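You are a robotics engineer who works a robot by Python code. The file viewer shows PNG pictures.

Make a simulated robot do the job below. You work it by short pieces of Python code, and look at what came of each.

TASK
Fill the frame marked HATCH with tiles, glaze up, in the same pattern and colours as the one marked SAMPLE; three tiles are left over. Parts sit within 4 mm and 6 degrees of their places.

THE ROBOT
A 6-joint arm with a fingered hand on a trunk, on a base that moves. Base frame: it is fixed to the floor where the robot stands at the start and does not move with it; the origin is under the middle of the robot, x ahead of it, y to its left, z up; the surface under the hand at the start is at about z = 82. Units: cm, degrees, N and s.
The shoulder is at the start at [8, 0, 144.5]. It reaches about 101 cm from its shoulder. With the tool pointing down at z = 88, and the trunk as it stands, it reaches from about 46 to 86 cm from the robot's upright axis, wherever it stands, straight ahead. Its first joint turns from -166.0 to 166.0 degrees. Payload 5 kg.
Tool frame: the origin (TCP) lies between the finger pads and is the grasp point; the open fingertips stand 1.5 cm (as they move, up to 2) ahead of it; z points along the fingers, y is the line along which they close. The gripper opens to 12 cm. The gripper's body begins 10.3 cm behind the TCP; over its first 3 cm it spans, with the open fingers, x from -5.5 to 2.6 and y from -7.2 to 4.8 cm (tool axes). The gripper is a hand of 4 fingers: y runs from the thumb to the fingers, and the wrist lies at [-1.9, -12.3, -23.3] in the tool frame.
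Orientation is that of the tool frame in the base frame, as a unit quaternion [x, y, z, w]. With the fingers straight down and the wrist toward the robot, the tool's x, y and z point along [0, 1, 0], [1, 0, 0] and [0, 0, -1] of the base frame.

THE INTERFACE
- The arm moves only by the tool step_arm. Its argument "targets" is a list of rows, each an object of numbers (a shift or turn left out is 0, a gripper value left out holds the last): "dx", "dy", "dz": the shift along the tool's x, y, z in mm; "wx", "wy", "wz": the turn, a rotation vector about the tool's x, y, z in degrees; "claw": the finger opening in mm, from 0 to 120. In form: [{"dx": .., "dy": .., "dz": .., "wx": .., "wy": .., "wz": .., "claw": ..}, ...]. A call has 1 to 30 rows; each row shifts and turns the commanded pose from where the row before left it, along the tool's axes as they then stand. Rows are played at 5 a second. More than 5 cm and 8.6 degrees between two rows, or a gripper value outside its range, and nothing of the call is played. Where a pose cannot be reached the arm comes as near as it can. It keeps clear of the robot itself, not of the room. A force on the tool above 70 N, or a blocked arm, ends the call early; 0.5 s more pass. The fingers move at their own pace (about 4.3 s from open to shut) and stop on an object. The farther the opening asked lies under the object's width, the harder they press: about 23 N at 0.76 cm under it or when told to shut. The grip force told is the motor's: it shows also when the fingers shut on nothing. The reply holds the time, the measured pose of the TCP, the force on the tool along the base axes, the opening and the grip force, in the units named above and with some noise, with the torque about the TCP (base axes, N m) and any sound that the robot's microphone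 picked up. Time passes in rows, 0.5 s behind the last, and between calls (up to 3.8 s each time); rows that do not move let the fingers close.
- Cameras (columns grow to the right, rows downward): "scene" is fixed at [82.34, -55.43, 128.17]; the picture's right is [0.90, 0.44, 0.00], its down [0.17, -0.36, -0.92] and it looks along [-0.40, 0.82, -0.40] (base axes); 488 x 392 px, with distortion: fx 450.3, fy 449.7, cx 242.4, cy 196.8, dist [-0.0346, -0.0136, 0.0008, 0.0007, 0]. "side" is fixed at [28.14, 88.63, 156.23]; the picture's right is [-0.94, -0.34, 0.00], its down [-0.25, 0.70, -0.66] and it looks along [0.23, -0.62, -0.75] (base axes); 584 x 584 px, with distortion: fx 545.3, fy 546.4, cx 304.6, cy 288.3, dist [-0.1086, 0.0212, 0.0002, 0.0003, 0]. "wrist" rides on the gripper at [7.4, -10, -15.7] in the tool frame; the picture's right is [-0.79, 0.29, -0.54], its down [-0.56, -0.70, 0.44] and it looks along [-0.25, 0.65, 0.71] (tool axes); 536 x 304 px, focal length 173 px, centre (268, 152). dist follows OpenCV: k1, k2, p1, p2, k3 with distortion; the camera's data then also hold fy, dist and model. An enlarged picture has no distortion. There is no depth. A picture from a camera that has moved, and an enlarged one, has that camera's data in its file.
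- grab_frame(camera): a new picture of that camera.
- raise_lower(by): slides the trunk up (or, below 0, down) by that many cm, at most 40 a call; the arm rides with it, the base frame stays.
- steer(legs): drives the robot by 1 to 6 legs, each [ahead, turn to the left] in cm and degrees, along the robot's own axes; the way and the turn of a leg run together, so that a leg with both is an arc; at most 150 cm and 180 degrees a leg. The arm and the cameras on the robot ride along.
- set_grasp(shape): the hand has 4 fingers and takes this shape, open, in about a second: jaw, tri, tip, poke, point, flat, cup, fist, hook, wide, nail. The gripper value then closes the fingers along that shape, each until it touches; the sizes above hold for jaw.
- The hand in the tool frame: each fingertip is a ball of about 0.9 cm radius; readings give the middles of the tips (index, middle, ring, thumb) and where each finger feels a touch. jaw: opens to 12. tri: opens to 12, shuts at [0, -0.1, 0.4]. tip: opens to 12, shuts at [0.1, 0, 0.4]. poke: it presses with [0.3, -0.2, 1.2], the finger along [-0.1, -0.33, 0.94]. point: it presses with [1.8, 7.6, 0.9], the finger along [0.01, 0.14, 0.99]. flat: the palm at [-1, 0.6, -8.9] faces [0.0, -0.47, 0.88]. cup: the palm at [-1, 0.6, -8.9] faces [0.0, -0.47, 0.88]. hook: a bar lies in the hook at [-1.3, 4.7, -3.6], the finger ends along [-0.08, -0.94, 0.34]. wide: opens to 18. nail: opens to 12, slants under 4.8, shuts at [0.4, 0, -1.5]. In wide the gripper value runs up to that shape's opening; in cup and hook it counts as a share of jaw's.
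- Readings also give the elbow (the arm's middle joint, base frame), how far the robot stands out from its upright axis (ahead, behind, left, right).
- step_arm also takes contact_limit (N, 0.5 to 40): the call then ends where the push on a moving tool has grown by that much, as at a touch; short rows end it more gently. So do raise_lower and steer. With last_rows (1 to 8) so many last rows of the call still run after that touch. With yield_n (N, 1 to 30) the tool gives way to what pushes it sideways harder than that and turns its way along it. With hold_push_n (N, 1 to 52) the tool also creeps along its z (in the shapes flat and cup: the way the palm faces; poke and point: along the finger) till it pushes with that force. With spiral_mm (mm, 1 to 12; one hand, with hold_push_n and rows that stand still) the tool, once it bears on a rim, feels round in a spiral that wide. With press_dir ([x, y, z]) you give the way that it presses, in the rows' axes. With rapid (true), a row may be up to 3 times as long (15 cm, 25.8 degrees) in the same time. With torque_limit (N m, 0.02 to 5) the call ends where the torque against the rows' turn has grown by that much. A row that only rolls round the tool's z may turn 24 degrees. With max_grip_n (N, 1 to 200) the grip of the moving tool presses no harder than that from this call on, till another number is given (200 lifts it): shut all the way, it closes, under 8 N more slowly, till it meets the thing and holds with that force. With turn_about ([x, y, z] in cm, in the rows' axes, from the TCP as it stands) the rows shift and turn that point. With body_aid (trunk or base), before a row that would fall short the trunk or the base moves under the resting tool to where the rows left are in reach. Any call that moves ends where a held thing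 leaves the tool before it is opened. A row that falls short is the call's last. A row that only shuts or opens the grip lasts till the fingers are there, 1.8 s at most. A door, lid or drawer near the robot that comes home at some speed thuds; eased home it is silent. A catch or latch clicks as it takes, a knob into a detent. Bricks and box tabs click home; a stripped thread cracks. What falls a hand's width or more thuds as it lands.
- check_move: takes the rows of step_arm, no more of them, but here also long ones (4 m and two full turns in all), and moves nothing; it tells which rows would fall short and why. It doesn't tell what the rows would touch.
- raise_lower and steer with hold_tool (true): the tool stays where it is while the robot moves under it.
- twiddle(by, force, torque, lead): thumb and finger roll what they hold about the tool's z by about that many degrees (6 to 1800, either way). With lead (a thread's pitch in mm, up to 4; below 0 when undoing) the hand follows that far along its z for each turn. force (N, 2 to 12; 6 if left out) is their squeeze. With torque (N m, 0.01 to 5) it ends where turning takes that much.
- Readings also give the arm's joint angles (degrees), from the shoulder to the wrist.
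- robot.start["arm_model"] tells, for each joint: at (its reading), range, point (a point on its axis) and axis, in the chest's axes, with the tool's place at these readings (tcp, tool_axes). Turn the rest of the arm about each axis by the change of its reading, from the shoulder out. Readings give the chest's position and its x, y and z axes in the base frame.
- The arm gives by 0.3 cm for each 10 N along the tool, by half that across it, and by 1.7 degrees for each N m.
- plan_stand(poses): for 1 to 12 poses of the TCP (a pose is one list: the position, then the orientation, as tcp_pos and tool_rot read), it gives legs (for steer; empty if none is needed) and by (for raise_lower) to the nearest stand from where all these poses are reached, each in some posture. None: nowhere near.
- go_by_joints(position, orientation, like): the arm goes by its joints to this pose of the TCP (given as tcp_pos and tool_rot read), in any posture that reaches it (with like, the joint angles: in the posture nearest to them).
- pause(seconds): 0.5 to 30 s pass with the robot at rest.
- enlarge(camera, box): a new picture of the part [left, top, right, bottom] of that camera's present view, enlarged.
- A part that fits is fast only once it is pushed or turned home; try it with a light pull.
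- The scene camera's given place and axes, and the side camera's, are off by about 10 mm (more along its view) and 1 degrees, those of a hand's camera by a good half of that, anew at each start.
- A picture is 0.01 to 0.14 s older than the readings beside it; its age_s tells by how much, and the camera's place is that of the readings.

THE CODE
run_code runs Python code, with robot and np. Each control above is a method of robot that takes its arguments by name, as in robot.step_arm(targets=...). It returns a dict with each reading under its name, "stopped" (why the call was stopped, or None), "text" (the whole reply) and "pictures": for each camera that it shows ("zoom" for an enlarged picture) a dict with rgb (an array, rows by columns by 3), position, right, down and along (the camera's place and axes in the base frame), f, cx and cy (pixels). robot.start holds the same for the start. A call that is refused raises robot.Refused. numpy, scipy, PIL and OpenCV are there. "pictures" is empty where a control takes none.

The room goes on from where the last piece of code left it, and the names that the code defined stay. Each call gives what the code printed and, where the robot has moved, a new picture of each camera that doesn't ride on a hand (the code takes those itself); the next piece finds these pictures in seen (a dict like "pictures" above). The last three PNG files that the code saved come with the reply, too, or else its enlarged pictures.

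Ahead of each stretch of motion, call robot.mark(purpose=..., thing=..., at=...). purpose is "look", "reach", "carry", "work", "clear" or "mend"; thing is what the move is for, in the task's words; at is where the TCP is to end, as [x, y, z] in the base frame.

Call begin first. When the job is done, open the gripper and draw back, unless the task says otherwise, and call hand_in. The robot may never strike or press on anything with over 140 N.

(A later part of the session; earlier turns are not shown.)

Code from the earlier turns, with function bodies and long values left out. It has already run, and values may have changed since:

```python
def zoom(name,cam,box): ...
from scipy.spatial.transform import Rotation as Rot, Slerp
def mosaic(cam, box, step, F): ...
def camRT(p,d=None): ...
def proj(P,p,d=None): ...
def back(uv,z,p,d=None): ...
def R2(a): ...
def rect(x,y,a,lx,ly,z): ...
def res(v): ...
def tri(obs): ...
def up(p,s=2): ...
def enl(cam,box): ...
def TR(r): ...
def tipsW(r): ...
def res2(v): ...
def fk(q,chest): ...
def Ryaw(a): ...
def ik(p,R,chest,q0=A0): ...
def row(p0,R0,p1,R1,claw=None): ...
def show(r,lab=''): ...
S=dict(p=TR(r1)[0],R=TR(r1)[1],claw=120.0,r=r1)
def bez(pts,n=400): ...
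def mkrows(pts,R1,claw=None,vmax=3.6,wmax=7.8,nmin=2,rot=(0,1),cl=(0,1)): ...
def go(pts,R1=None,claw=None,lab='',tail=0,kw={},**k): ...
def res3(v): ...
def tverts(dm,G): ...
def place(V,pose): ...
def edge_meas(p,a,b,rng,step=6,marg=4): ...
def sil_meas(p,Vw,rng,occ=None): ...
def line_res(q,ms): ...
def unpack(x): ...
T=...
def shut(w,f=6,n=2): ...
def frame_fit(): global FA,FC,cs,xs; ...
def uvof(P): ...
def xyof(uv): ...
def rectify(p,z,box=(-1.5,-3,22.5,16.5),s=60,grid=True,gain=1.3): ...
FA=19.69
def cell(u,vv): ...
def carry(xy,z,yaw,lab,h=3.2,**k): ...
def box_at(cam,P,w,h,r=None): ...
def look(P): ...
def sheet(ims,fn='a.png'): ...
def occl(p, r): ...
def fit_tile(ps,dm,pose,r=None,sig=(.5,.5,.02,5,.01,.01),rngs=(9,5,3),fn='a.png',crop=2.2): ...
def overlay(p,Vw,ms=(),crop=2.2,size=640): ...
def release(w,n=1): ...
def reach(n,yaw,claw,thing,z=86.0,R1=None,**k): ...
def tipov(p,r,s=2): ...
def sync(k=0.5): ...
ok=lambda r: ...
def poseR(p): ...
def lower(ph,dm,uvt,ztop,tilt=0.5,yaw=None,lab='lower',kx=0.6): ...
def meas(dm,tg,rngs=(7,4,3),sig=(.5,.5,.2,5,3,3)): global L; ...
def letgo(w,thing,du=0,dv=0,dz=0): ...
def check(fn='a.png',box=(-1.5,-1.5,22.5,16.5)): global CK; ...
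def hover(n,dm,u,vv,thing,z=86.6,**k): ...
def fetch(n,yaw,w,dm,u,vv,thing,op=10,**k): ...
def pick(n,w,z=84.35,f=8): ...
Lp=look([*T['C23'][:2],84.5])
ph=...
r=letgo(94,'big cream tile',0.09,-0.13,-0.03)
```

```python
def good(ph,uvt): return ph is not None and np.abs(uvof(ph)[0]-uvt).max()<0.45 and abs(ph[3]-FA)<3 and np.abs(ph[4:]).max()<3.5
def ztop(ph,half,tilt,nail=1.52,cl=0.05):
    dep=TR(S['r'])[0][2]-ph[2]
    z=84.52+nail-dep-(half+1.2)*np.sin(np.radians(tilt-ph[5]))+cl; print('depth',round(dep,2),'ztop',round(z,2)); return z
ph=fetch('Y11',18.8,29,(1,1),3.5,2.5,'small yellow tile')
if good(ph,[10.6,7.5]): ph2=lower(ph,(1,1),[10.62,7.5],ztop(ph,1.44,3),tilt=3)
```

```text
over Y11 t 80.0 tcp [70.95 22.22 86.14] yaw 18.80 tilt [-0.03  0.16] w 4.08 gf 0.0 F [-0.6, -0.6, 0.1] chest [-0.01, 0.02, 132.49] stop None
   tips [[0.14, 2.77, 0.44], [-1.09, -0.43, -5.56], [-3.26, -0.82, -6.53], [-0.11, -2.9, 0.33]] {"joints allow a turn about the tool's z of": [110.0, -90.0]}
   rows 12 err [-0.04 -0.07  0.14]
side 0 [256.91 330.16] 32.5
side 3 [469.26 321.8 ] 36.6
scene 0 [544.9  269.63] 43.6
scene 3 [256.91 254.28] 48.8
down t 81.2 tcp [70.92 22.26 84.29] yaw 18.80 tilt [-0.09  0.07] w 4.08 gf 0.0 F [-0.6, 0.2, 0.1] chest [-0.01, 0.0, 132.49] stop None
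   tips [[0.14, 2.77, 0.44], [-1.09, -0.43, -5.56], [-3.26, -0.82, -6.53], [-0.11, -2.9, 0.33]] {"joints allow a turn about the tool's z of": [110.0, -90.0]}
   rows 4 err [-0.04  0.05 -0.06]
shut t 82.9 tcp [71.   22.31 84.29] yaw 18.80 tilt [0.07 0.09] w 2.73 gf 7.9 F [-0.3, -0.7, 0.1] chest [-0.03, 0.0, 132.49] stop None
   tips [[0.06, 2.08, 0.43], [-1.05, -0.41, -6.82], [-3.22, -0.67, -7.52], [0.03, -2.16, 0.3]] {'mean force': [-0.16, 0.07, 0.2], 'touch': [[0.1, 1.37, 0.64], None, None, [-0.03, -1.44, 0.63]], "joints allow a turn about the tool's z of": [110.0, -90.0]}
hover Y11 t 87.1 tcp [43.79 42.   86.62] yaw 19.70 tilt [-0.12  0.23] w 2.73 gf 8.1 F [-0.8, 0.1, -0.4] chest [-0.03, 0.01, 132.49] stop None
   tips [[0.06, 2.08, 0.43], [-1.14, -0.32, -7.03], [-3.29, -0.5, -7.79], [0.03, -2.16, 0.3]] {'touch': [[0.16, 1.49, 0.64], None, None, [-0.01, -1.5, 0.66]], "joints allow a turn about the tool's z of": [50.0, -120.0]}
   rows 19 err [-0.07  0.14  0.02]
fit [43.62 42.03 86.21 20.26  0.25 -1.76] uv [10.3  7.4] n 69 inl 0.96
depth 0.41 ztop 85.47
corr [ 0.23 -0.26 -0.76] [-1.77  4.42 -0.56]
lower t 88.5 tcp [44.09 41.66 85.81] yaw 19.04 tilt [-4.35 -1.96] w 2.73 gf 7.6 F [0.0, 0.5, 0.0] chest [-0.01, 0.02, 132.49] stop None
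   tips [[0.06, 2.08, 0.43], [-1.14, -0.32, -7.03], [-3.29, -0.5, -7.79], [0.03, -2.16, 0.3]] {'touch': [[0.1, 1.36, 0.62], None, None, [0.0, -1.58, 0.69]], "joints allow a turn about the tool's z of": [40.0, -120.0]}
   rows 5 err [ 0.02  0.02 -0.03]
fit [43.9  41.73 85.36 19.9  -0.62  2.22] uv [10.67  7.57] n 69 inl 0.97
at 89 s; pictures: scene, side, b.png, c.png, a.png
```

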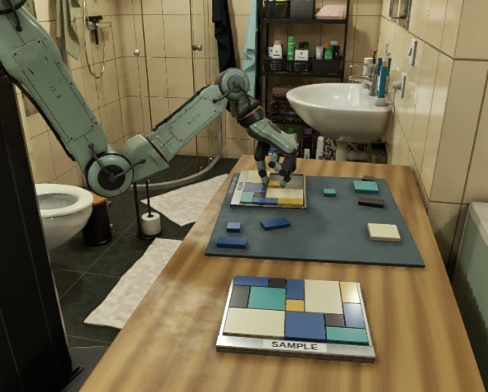

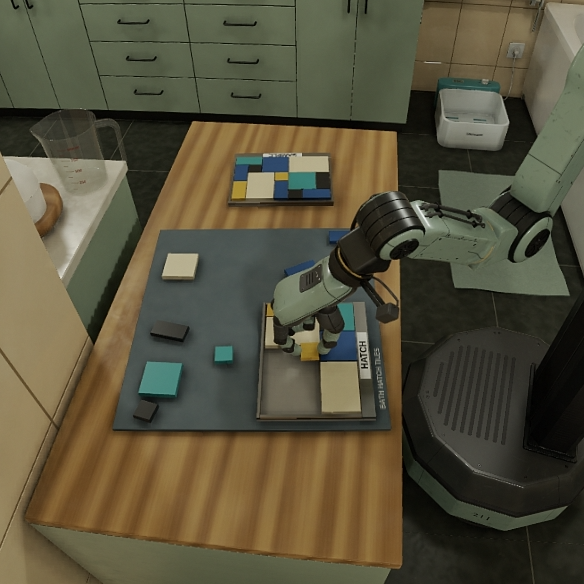

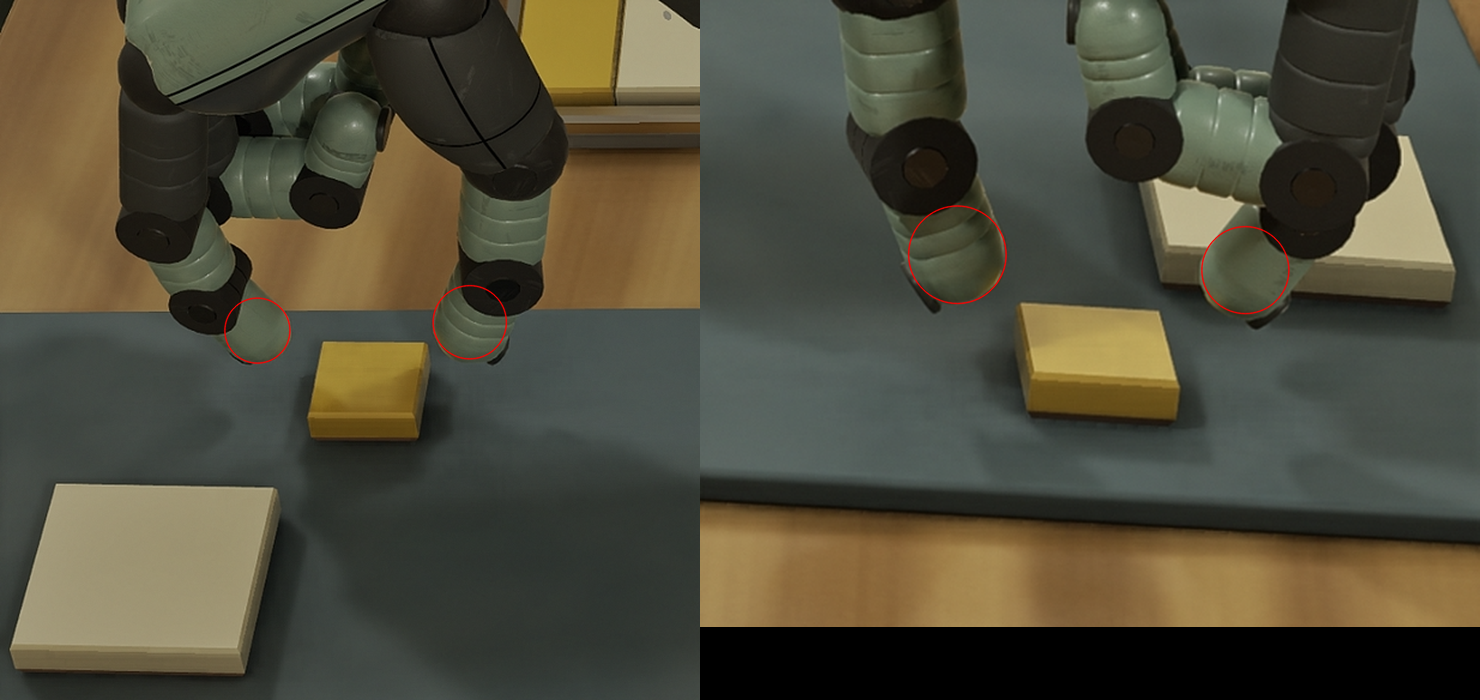

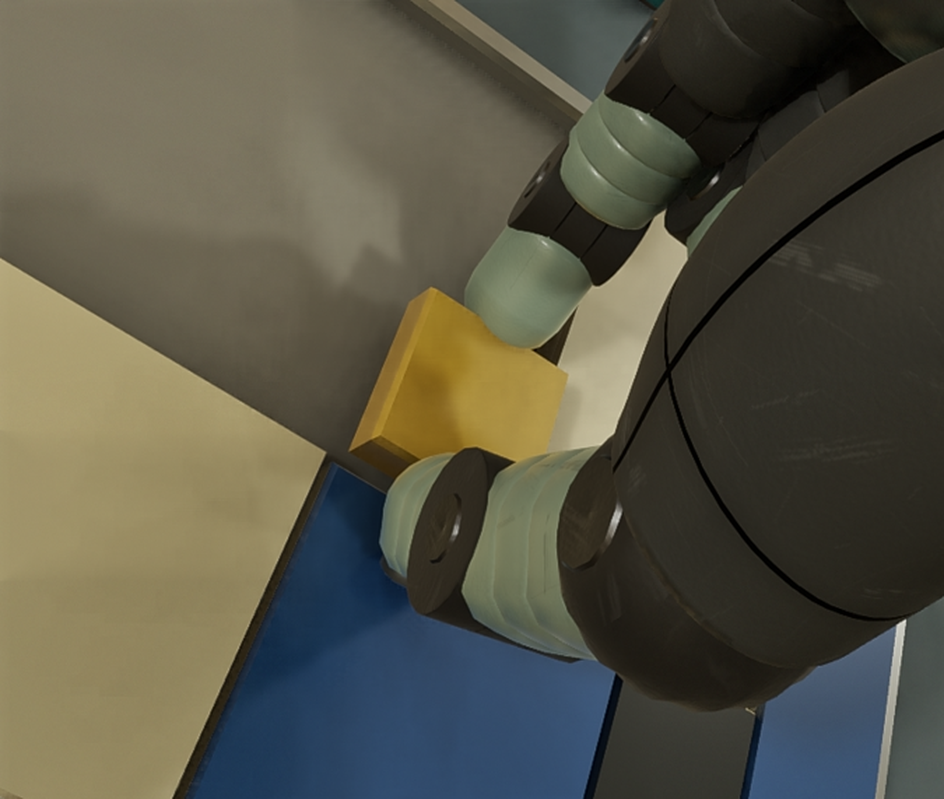

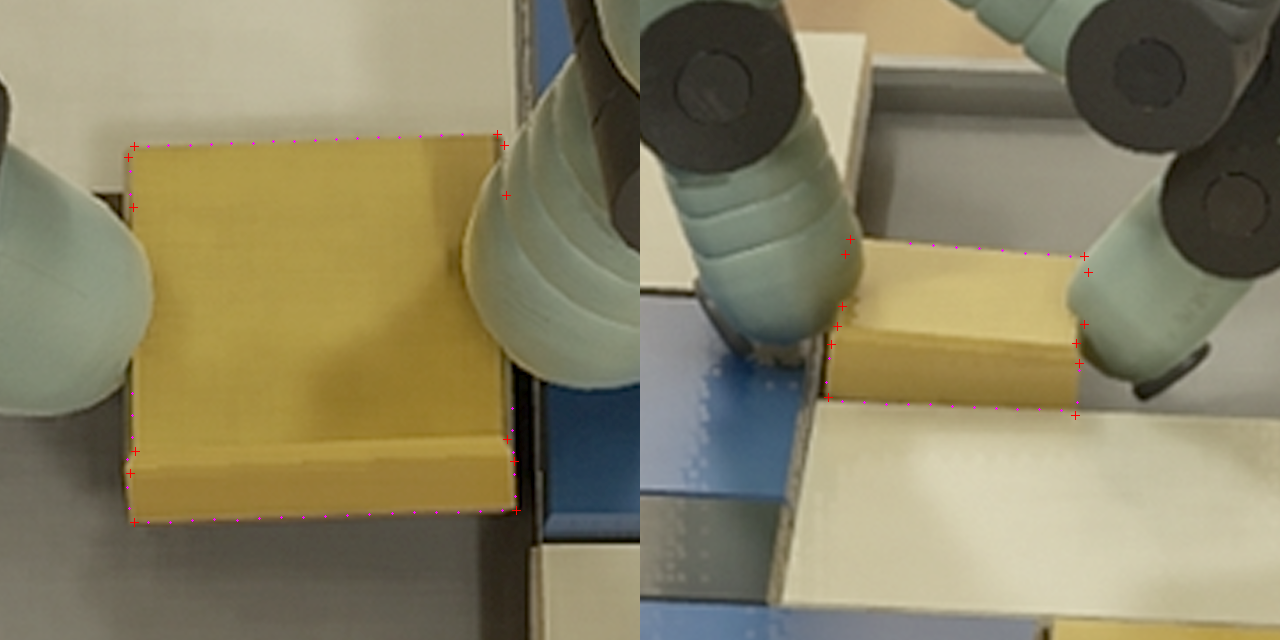

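```python
r=letgo(35,'small yellow tile',0.0,-0.15,0); check()
```

```text
open t 90.7 tcp [43.92 41.52 85.76] yaw 19.14 tilt [-4.28 -1.87] w 3.72 gf 0.0 F [0.6, -0.2, 0.5] chest [-0.03, 0.01, 132.49] stop None
   tips [[0.03, 2.72, 0.53], [-1.17, -0.56, -5.71], [-3.3, -0.81, -6.57], [-0.03, -2.69, 0.27]] {'mean force': [0.02, 0.16, 0.11], "joints allow a turn about the tool's z of": [40.0, -120.0]}
at 91 s; pictures: scene, side, a.png, b.png, c.png
```

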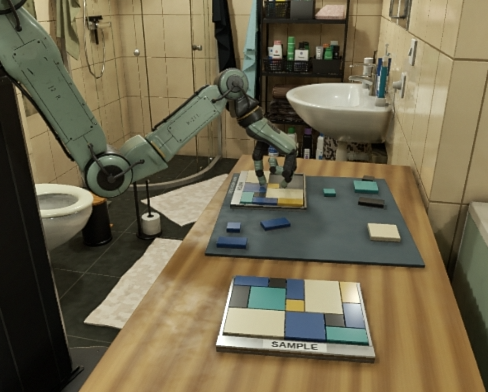

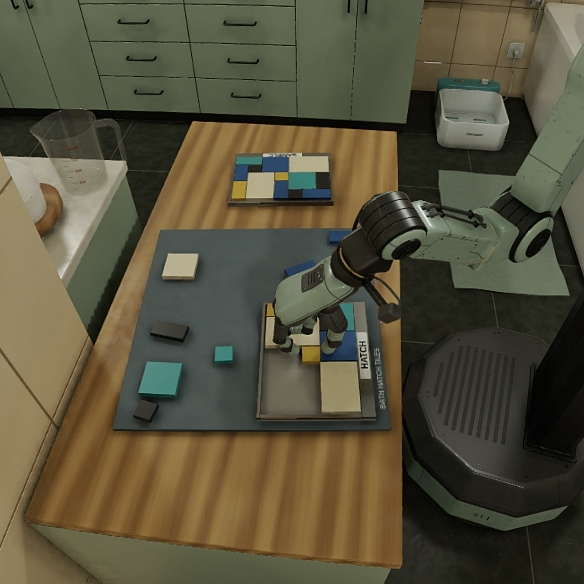

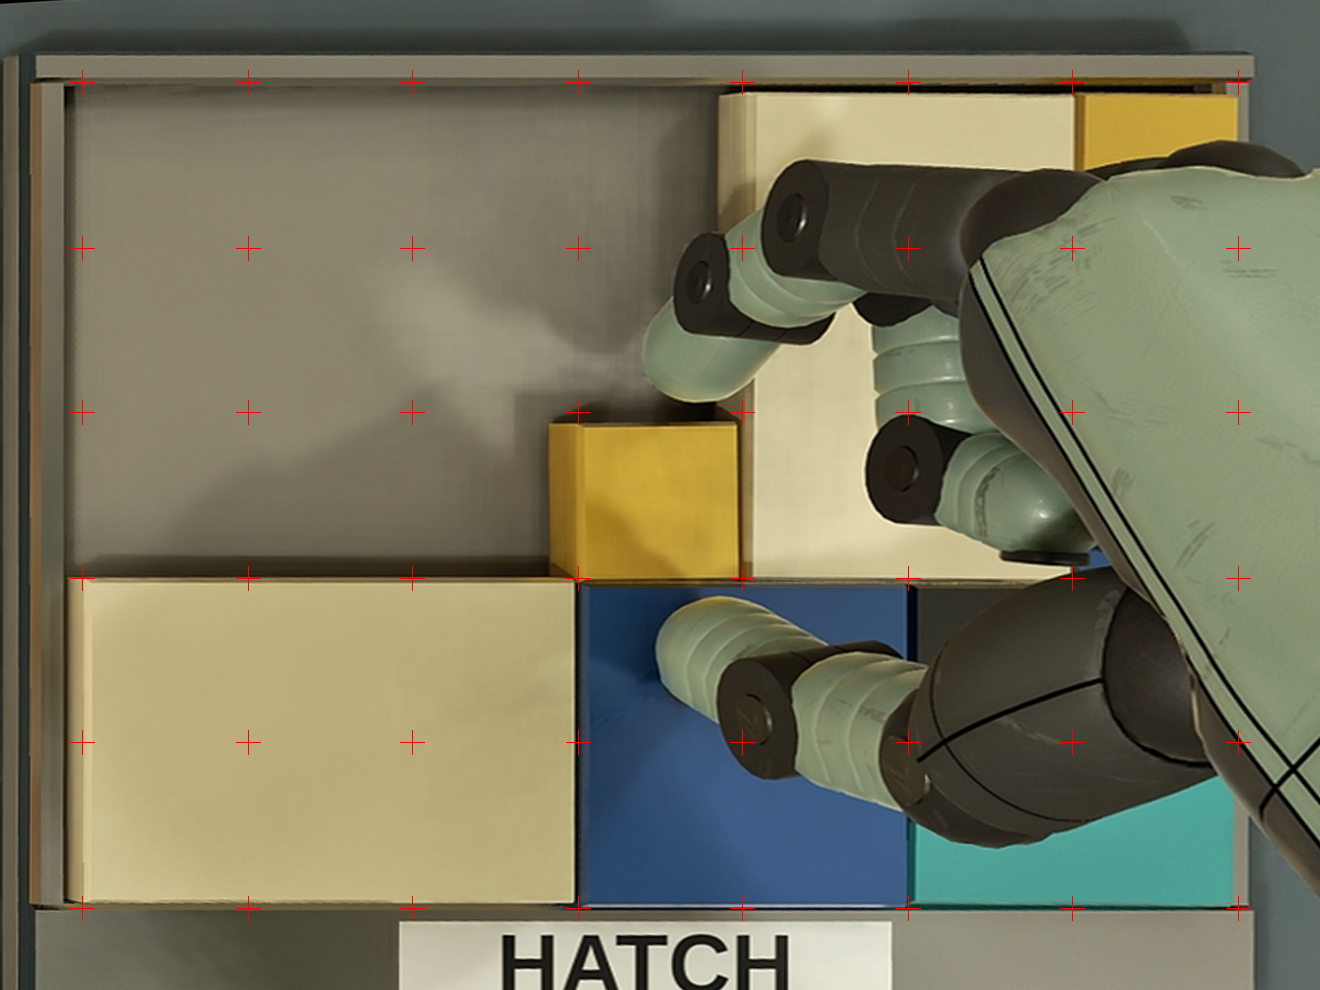

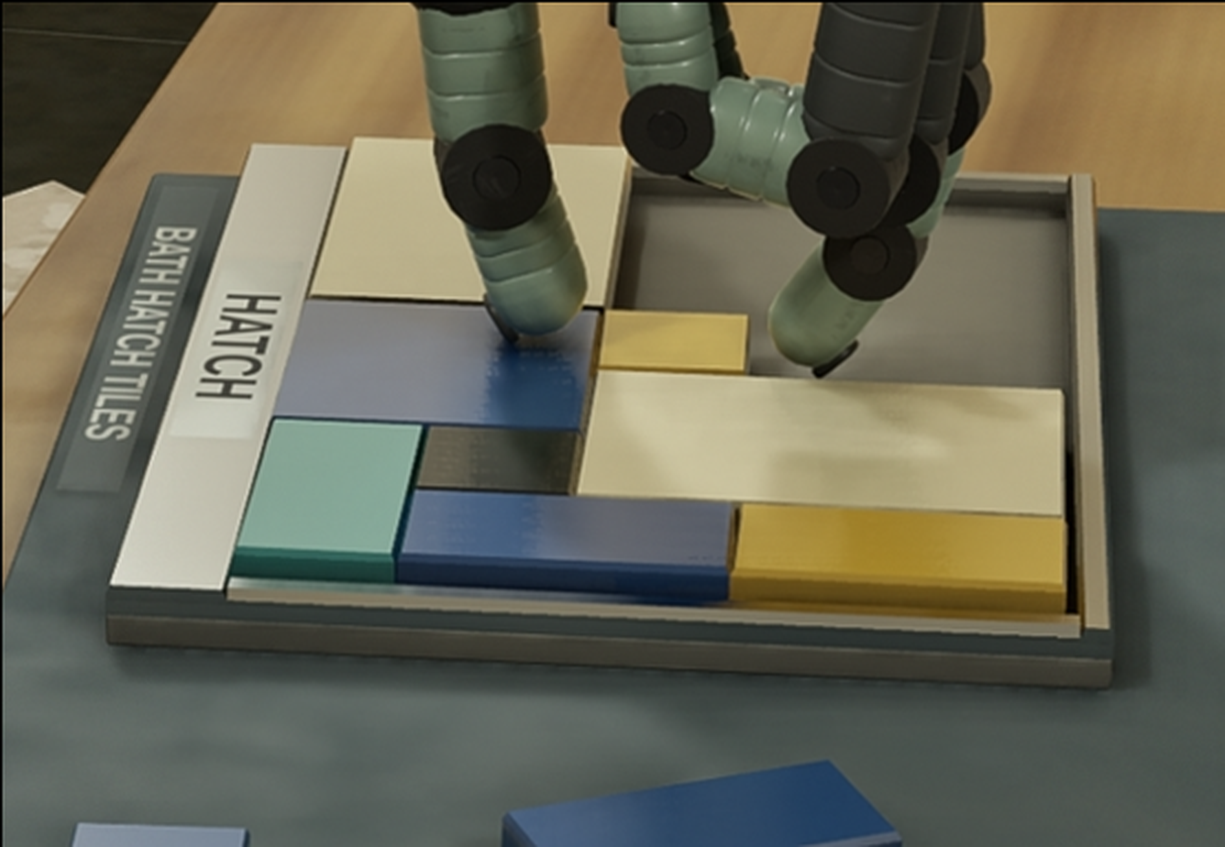

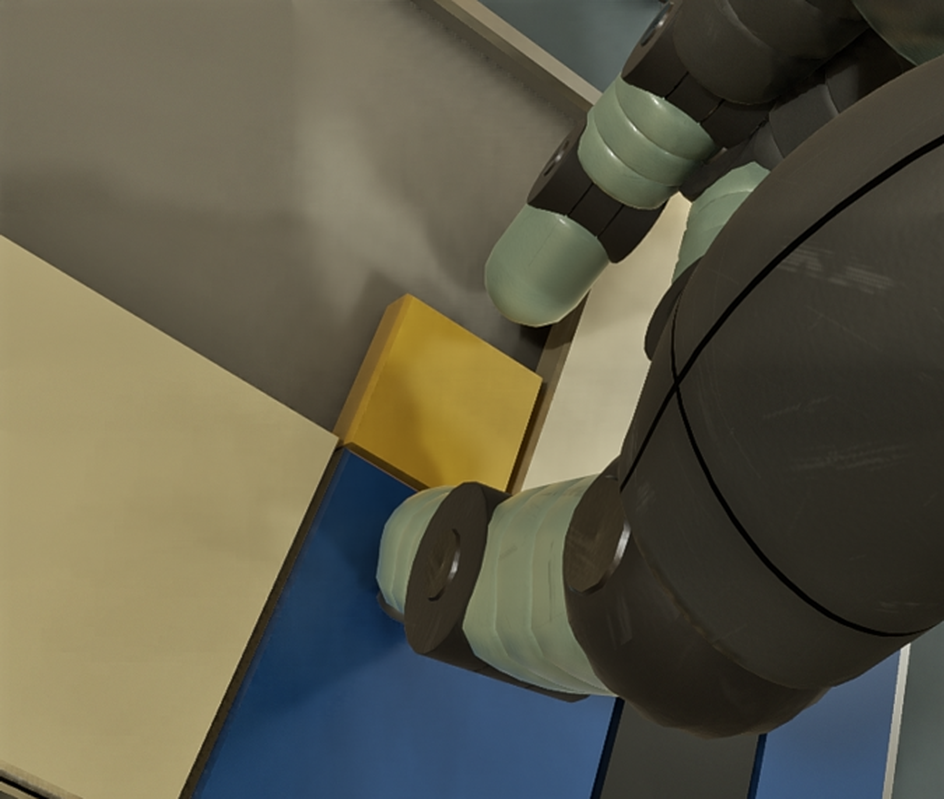

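```python
ph=fetch('B12a',19.6,59,(2,1),3.5,4,'long blue tile')
if good(ph,[10.6,12]): ph2=lower(ph,(2,1),[10.62,11.97],ztop(ph,2.94,3.5),tilt=3.5)
```

```text
over B12a t 93.7 tcp [46.58 12.99 85.95] yaw 19.63 tilt [-0.23 -0.12] w 6.61 gf 0.1 F [0.1, -0.3, -0.8] chest [-0.03, -0.01, 132.49] stop None
   tips [[0.0, 4.35, 0.46], [-1.27, -0.34, -5.56], [-3.3, -0.81, -6.57], [0.03, -4.37, 0.34]] {"joints allow a turn about the tool's z of": [60.0, -60.0]}
   rows 13 err [-0.08 -0.05 -0.05]
side 0 [193.68 328.81] 32.8
side 3 [522.57 323.4 ] 36.9
scene 0 [605.19 290.88] 42.8
scene 3 [182.12 261.53] 47.8
down t 95.1 tcp [46.73 13.12 84.22] yaw 19.63 tilt [0.04 0.25] w 6.61 gf 0.0 F [-0.6, 1.0, -0.1] chest [-0.03, 0.0, 132.49] stop None
   tips [[0.0, 4.35, 0.46], [-1.27, -0.34, -5.56], [-3.3, -0.81, -6.57], [0.03, -4.37, 0.34]] {"joints allow a turn about the tool's z of": [70.0, -70.0]}
   rows 4 err [ 0.1   0.16 -0.13]
shut t 96.8 tcp [46.75 13.12 84.27] yaw 19.63 tilt [0.2  0.28] w 5.34 gf 8.3 F [-0.8, 0.6, 0.6] chest [-0.03, -0.01, 132.49] stop None
   tips [[0.03, 3.64, 0.45], [-1.19, -0.34, -6.81], [-3.29, -0.6, -7.6], [-0.03, -3.66, 0.3]] {'mean force': [0.16, -0.02, 0.45], 'touch': [[0.02, 3.1, 0.58], None, None, [0.04, -2.95, 0.68]], "joints allow a turn about the tool's z of": [70.0, -70.0]}
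hover B12a t 100.6 tcp [48.17 43.49 86.56] yaw 19.63 tilt [0.2  0.28] w 5.31 gf 7.7 F [-0.1, 0.7, -0.9] chest [-0.02, 0.01, 132.49] stop None
   tips [[0.03, 3.64, 0.45], [-1.17, -0.29, -6.85], [-3.25, -0.45, -7.84], [-0.05, -3.71, 0.41]] {'touch': [[0.0, 3.02, 0.65], None, None, [0.0, -2.85, 0.64]], "joints allow a turn about the tool's z of": [60.0, -130.0]}
   rows 17 err [ 0.1   0.12 -0.04]
fit [48.06 43.54 86.15 19.56 -0.05 -0.48] uv [10.36 12.09] n 132 inl 1.0
depth 0.41 ztop 85.39
corr [ 0.   -0.27 -0.76] [-1.31  3.76  0.13]
lower t 101.9 tcp [48.08 43.06 85.93] yaw 19.79 tilt [-3.65 -1.21] w 5.25 gf 7.9 F [-1.1, 0.6, -0.2] chest [-0.02, 0.02, 132.49] stop None
   tips [[0.03, 3.64, 0.45], [-1.17, -0.29, -6.85], [-3.25, -0.45, -7.84], [-0.05, -3.71, 0.41]] {'touch': [[0.01, 2.99, 0.61], None, None, [-0.03, -2.86, 0.7]], "joints allow a turn about the tool's z of": [60.0, -130.0]}
   rows 4 err [-0.02 -0.07  0.1 ]
fit [48.   43.13 85.41 20.43  0.27  2.46] uv [10.74 11.89] n 132 inl 0.89
at 102 s; pictures: scene, side, b.png, c.png, a.png
```

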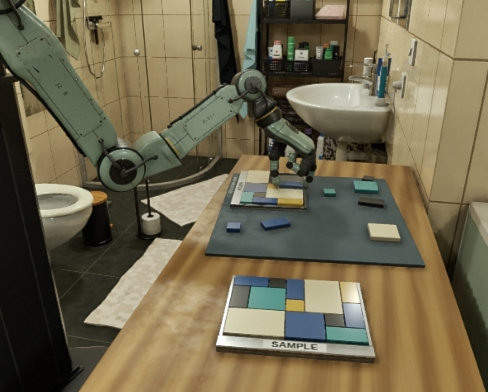

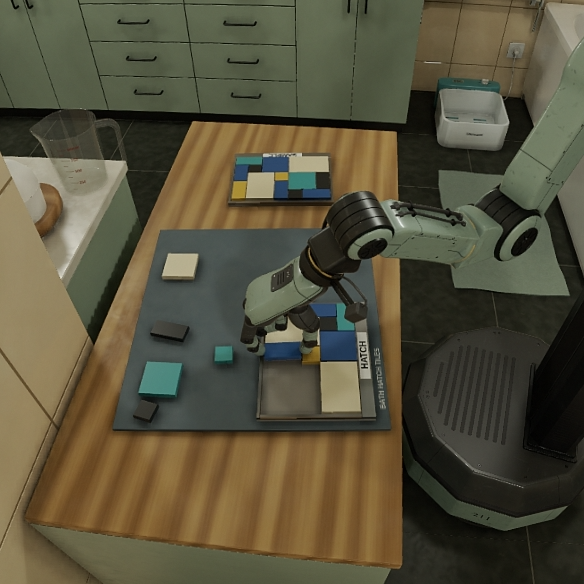

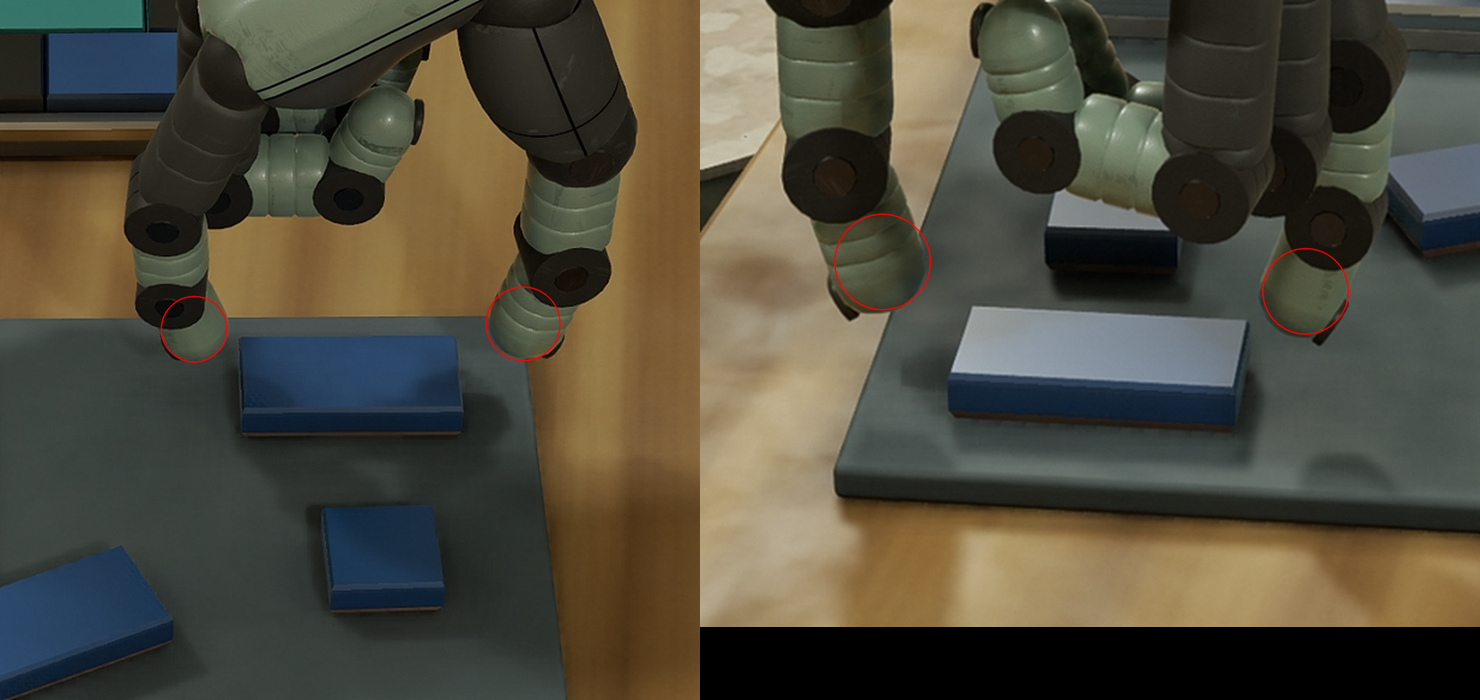

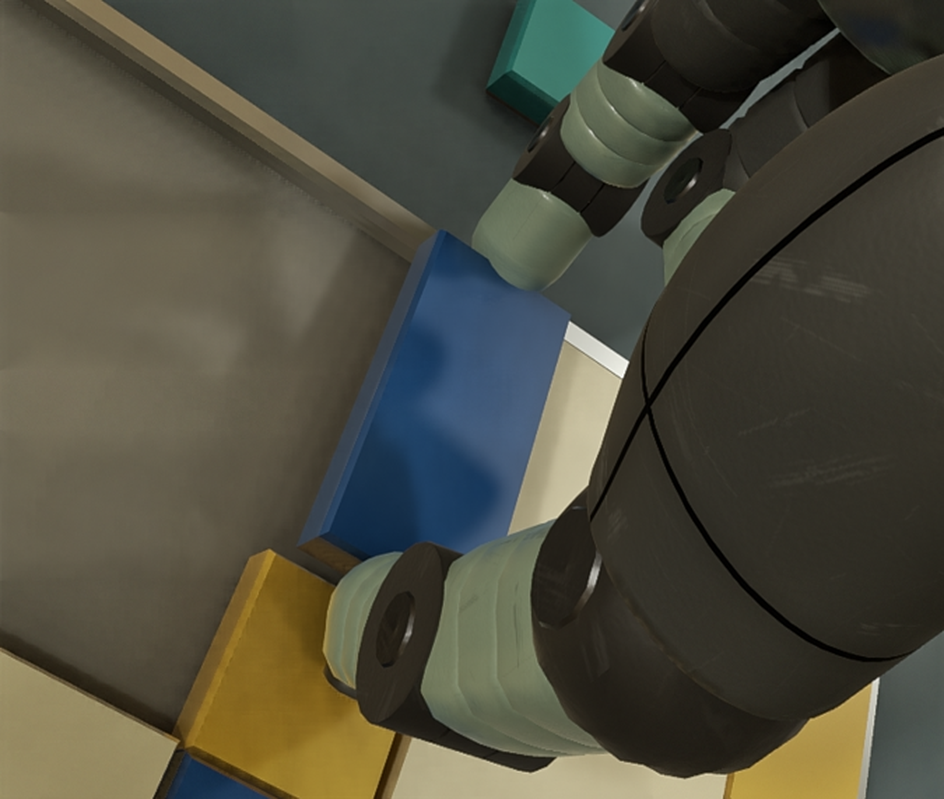

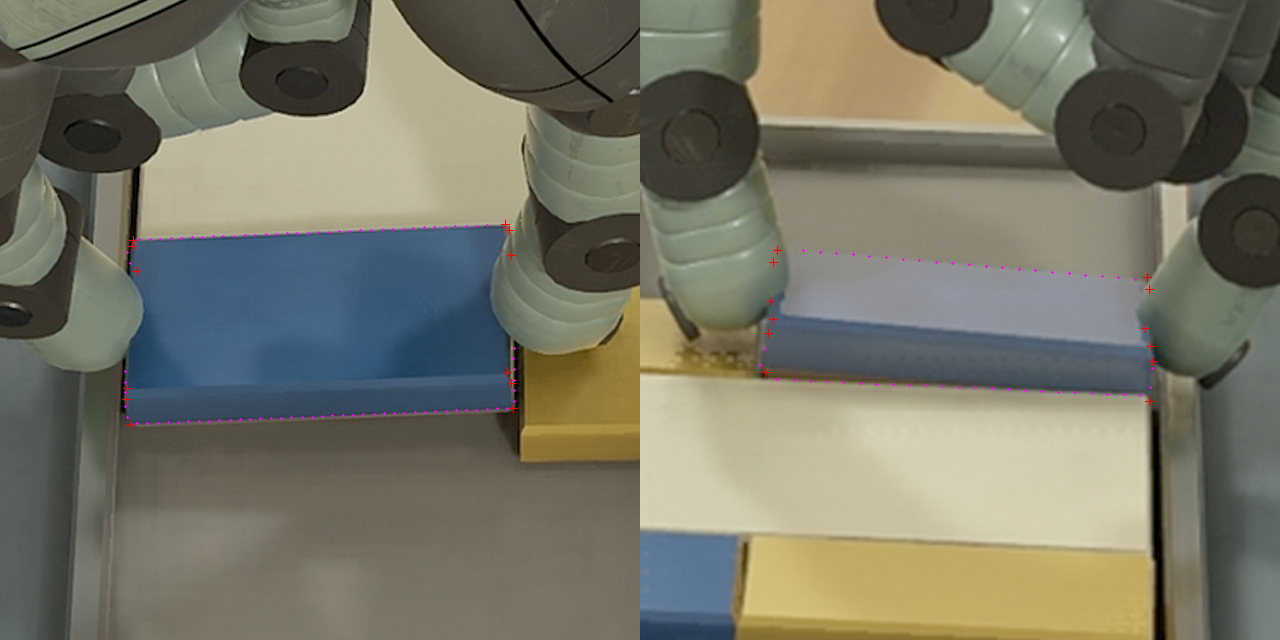

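```python
r=letgo(63,'long blue tile'); check()
def Rlean(yaw,lean,tx=0): return Ryaw(yaw)@Rot.from_euler('YX',[lean,tx],degrees=True).as_matrix()
for n,a in (('K11b',3.3),('B12b',-44.9)):
    for lean in (-14,-10,-6,0,6,10,14):
        c=robot.check_move(targets=[row(S['p'],S['R'],np.array([*T[n][:2],87.3]),Rlean(a,lean)),row(np.array([*T[n][:2],87.3]),Rlean(a,lean),np.array([*T[n][:2],84.3]),Rlean(a,lean))])
        q,cc=ik(np.array([*T[n][:2],84.3]),Rlean(a,lean),np.array(r['chest position']))
        print(n,lean,q.round(),c['text'].split('\n')[0][:110])
```

```text
open t 103.4 tcp [48.07 43.08 85.92] yaw 19.79 tilt [-3.49 -1.18] w 6.25 gf 0.0 F [-0.7, 0.2, 0.0] chest [-0.02, 0.01, 132.49] stop None
   tips [[0.04, 4.04, 0.47], [-1.2, -0.3, -5.59], [-3.28, -0.76, -6.59], [-0.02, -4.17, 0.32]] {'mean force': [0.19, -0.03, -0.39], "joints allow a turn about the tool's z of": [60.0, -130.0]}
K11b -14 [-55.  66.   0.  12. -40. -63.  60.] would fall short: row 1, 2 (row 1: the arm is stretched; short by 3.5 cm and 3.0 degrees; no clear posture rea
K11b -10 [-54.  66.   0.  12. -38. -61.  61.] would fall short: row 1, 2 (row 1: the arm is stretched; short by 2.6 cm and 2.0 degrees; the last pose is in 
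K11b -6 [-53.  66.   0.  12. -36. -59.  62.] would fall short: row 1, 2 (row 1: the arm is stretched; short by 1.6 cm and 1.0 degrees; the last pose is in 
K11b 0 [-52.  65.   0.  12. -33. -55.  63.] would fall short: row 2 (row 2: the arm is stretched; short by 2.1 cm and 0.0 degrees; the last pose is in rea
K11b 6 [-51.  58.   0.  27. -27. -58.  59.] every row is in reach
K11b 10 [-50.  53.   0.  36. -24. -58.  57.] every row is in reach
K11b 14 [-49.  50.   0.  42. -21. -58.  56.] every row is in reach
B12b -14 [ -44.   23.    0.   93.  -44. -119.   63.] would fall short: row 1, 2 (row 1: joint 5 at its end (1 is at the shoulder); short by 4.8 cm and 16.0 degrees
B12b -10 [ -44.   21.    0.   96.  -43. -118.   65.] would fall short: row 1, 2 (row 1: joint 5 at its end (1 is at the shoulder); short by 3.8 cm and 13.0 degrees
B12b -6 [ -44.   19.    0.  100.  -42. -116.   67.] would fall short: row 1 (row 1: joint 5 at its end (1 is at the shoulder); short by 2.4 cm and 8.0 degrees; th
B12b 0 [ -43.   15.    0.  104.  -41. -112.   70.] every row is in reach
B12b 6 [ -43.   12.    0.  108.  -39. -108.   74.] every row is in reach
B12b 10 [ -43.   10.    0.  111.  -38. -105.   76.] every row is in reach
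B12b 14 [ -43.    7.    0.  113.  -37. -102.   79.] every row is in reach
at 103 s; pictures: scene, side, a.png, b.png, c.png
```

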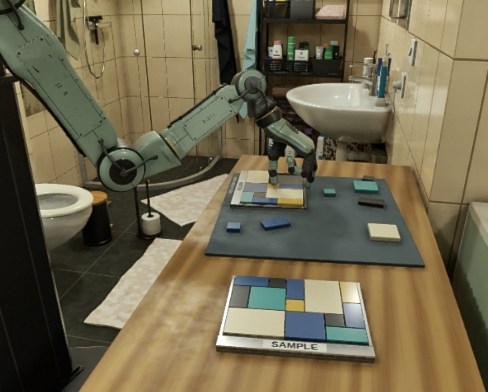

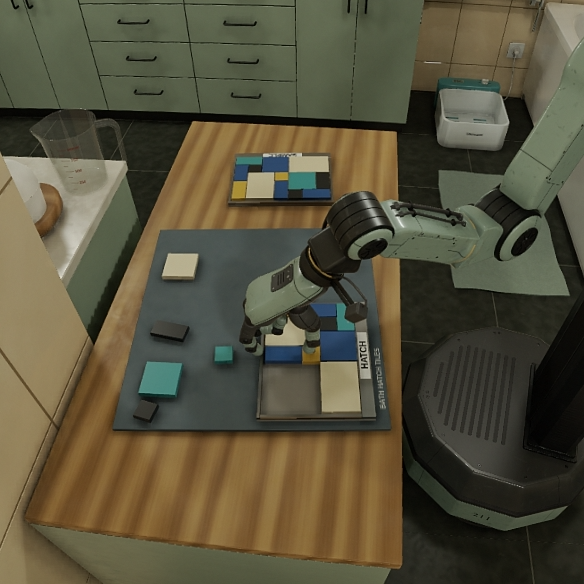

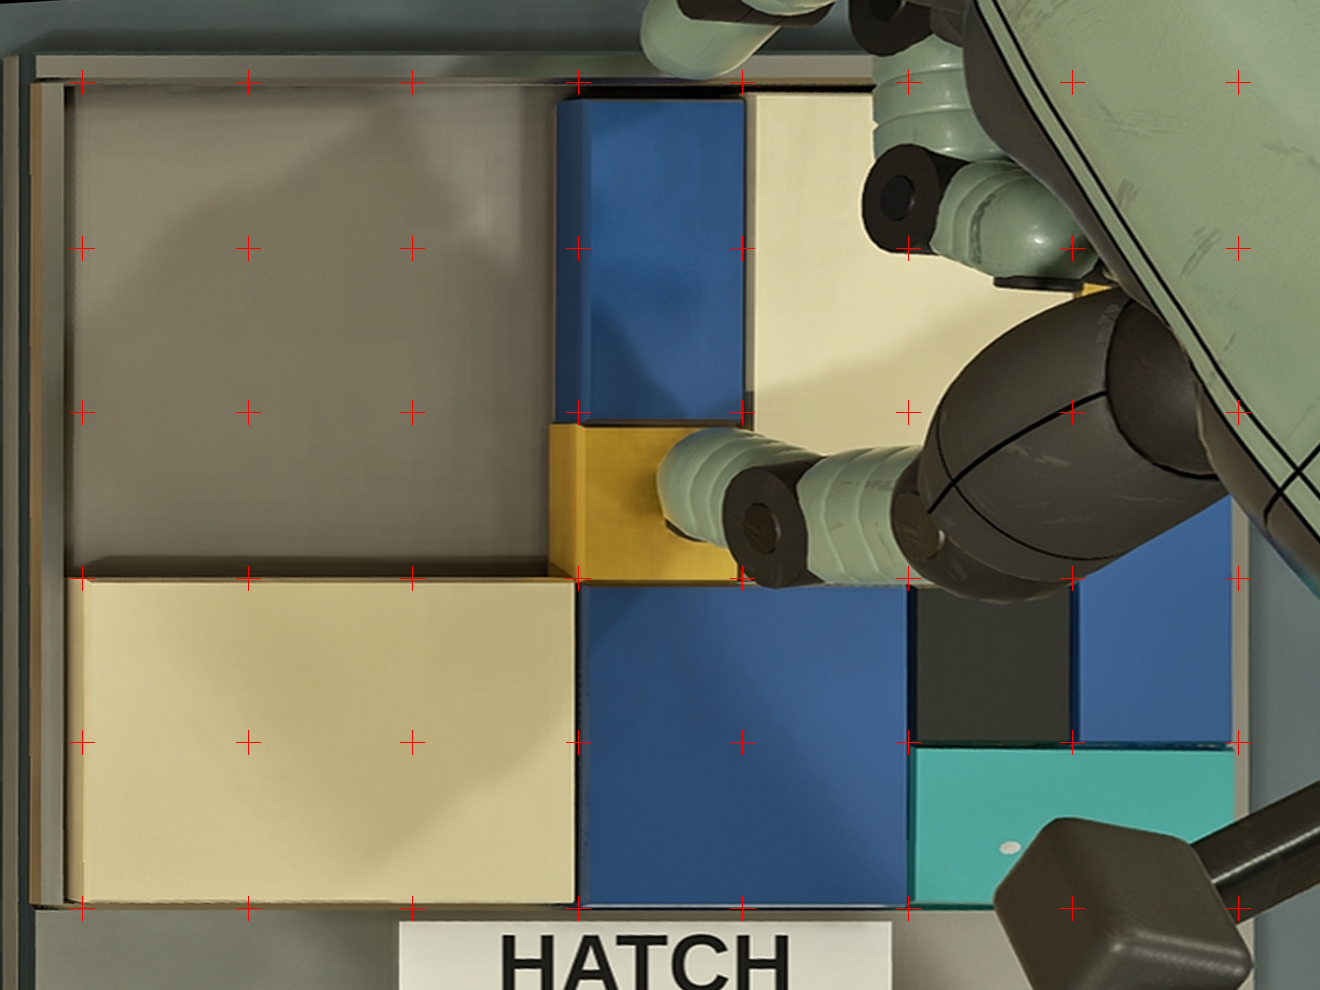

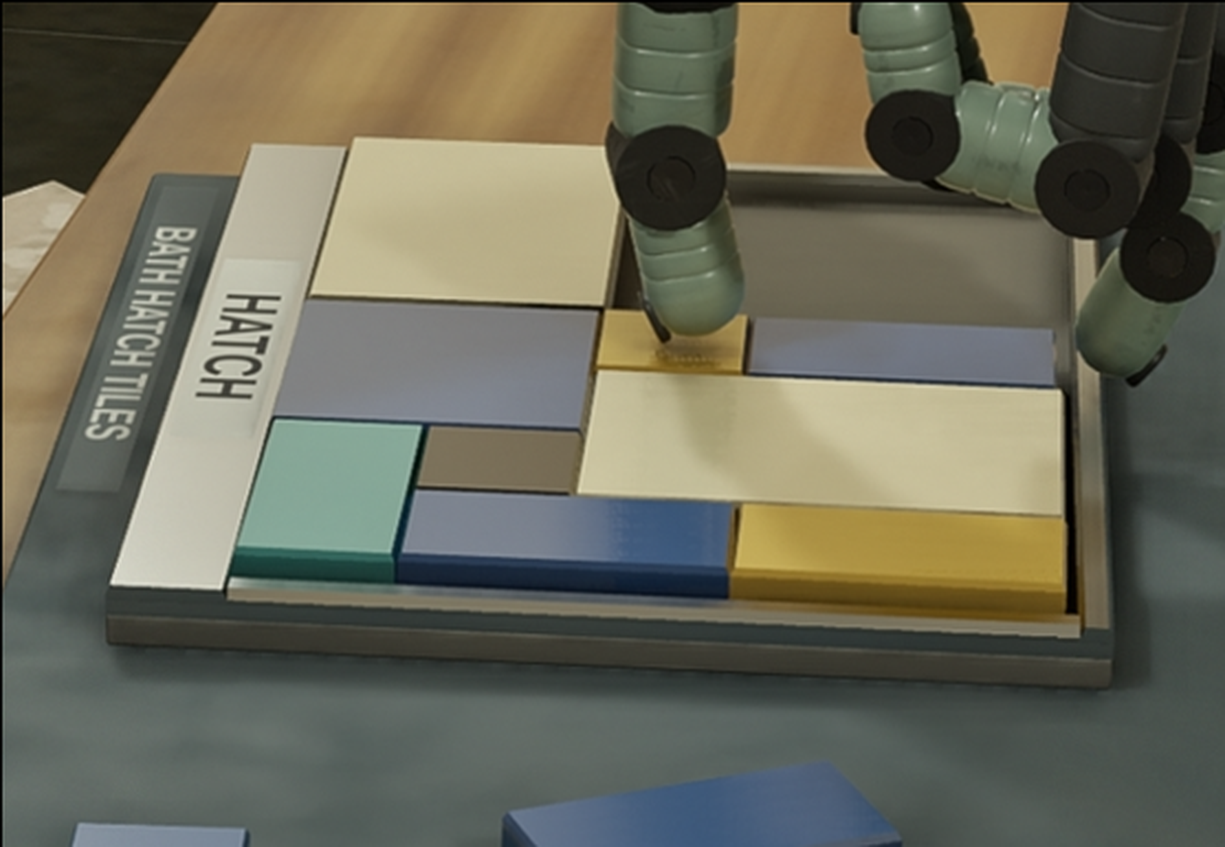

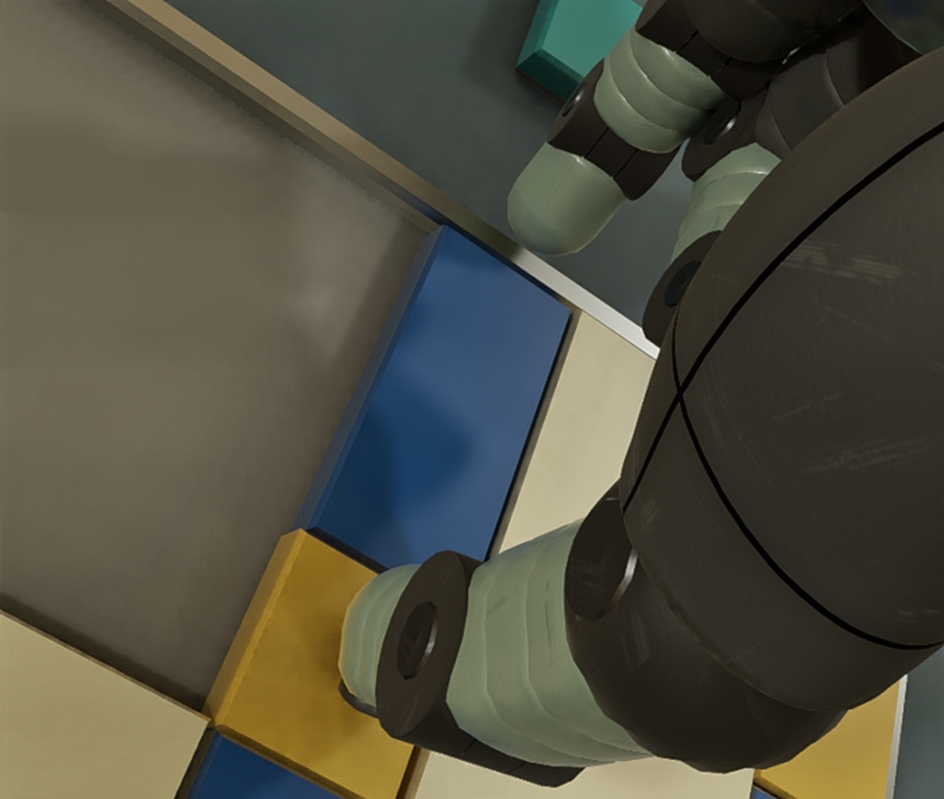

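```python
ph=fetch('T22',16.5,59,(2,2),2,3,'large teal tile')
if good(ph,[6,9]): ph2=lower(ph,(2,2),[6.05,9.05],ztop(ph,2.94,2),tilt=2)
```

```text
over T22 t 105.7 tcp [64.7  53.87 85.92] yaw 16.58 tilt [-0.23 -0.12] w 6.81 gf 0.0 F [-0.4, -0.4, -0.4] chest [-0.02, 0.0, 132.49] stop None
   tips [[-0.05, 4.34, 0.46], [-1.2, -0.3, -5.59], [-3.28, -0.76, -6.59], [-0.11, -4.53, 0.46]] {"joints allow a turn about the tool's z of": [30.0, -70.0]}
   rows 9 err [ 0.1   0.18 -0.08]
side 0 [162.2  316.44] 39.7
side 3 [564.06 329.4 ] 44.9
scene 0 [575.84 301.67] 32.9
scene 3 [232.65 281.75] 36.7
down t 106.9 tcp [64.57 53.64 84.28] yaw 16.58 tilt [-0.07 -0.09] w 6.81 gf 0.0 F [-1.2, 0.3, 0.6] chest [-0.02, 0.01, 132.49] stop None
   tips [[-0.05, 4.34, 0.46], [-1.2, -0.3, -5.59], [-3.28, -0.76, -6.59], [-0.11, -4.53, 0.46]] {"joints allow a turn about the tool's z of": [30.0, -60.0]}
   rows 4 err [ 0.    0.03 -0.07]
shut t 108.6 tcp [64.7  53.59 84.34] yaw 16.58 tilt [-0.07 -0.09] w 5.28 gf 8.3 F [0.1, 0.9, 0.9] chest [-0.02, 0.01, 132.49] stop None
   tips [[-0.02, 3.54, 0.46], [-1.13, -0.32, -6.77], [-3.31, -0.76, -7.61], [0.07, -3.69, 0.37]] {'mean force': [0.46, -0.11, 0.27], 'touch': [[0.04, 2.93, 0.55], None, None, [0.02, -3.02, 0.66]], "joints allow a turn about the tool's z of": [30.0, -60.0]}
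hover T22 t 111.6 tcp [43.89 46.51 86.6 ] yaw 19.70 tilt [-0.16 -0.03] w 5.17 gf 8.0 F [-0.3, 0.6, -0.5] chest [-0.01, 0.03, 132.49] stop None
   tips [[-0.02, 3.54, 0.46], [-1.18, -0.32, -6.96], [-3.29, -0.47, -7.84], [0.07, -3.69, 0.37]] {'touch': [[-0.01, 2.92, 0.61], None, None, [-0.14, -2.98, 0.73]], "joints allow a turn about the tool's z of": [50.0, -130.0]}
   rows 13 err [ 0.1  -0.11  0.  ]
fit [43.63 46.64 86.06 19.48 -0.48 -0.44] uv [5.96 8.97] n 138 inl 0.94
depth 0.54 ztop 85.38
corr [ 0.13 -0.05 -0.69] [-0.54  2.39  0.2 ]
lower t 112.7 tcp [43.94 46.66 85.84] yaw 19.80 tilt [-2.3  -0.48] w 5.17 gf 8.1 F [0.6, 0.0, -1.0] chest [-0.01, 0.02, 132.49] stop None
   tips [[-0.02, 3.54, 0.46], [-1.18, -0.32, -6.96], [-3.29, -0.47, -7.84], [-0.13, -3.67, 0.4]] {'touch': [[0.06, 2.88, 0.6], None, None, [-0.02, -3.07, 0.76]], "joints allow a turn about the tool's z of": [50.0, -140.0]}
   rows 4 err [-0.01  0.13 -0.07]
fit [43.71 46.62 85.35 19.62  0.52  1.88] uv [6.   9.04] n 135 inl 0.95
at 113 s; pictures: scene, side, b.png, c.png, a.png
```

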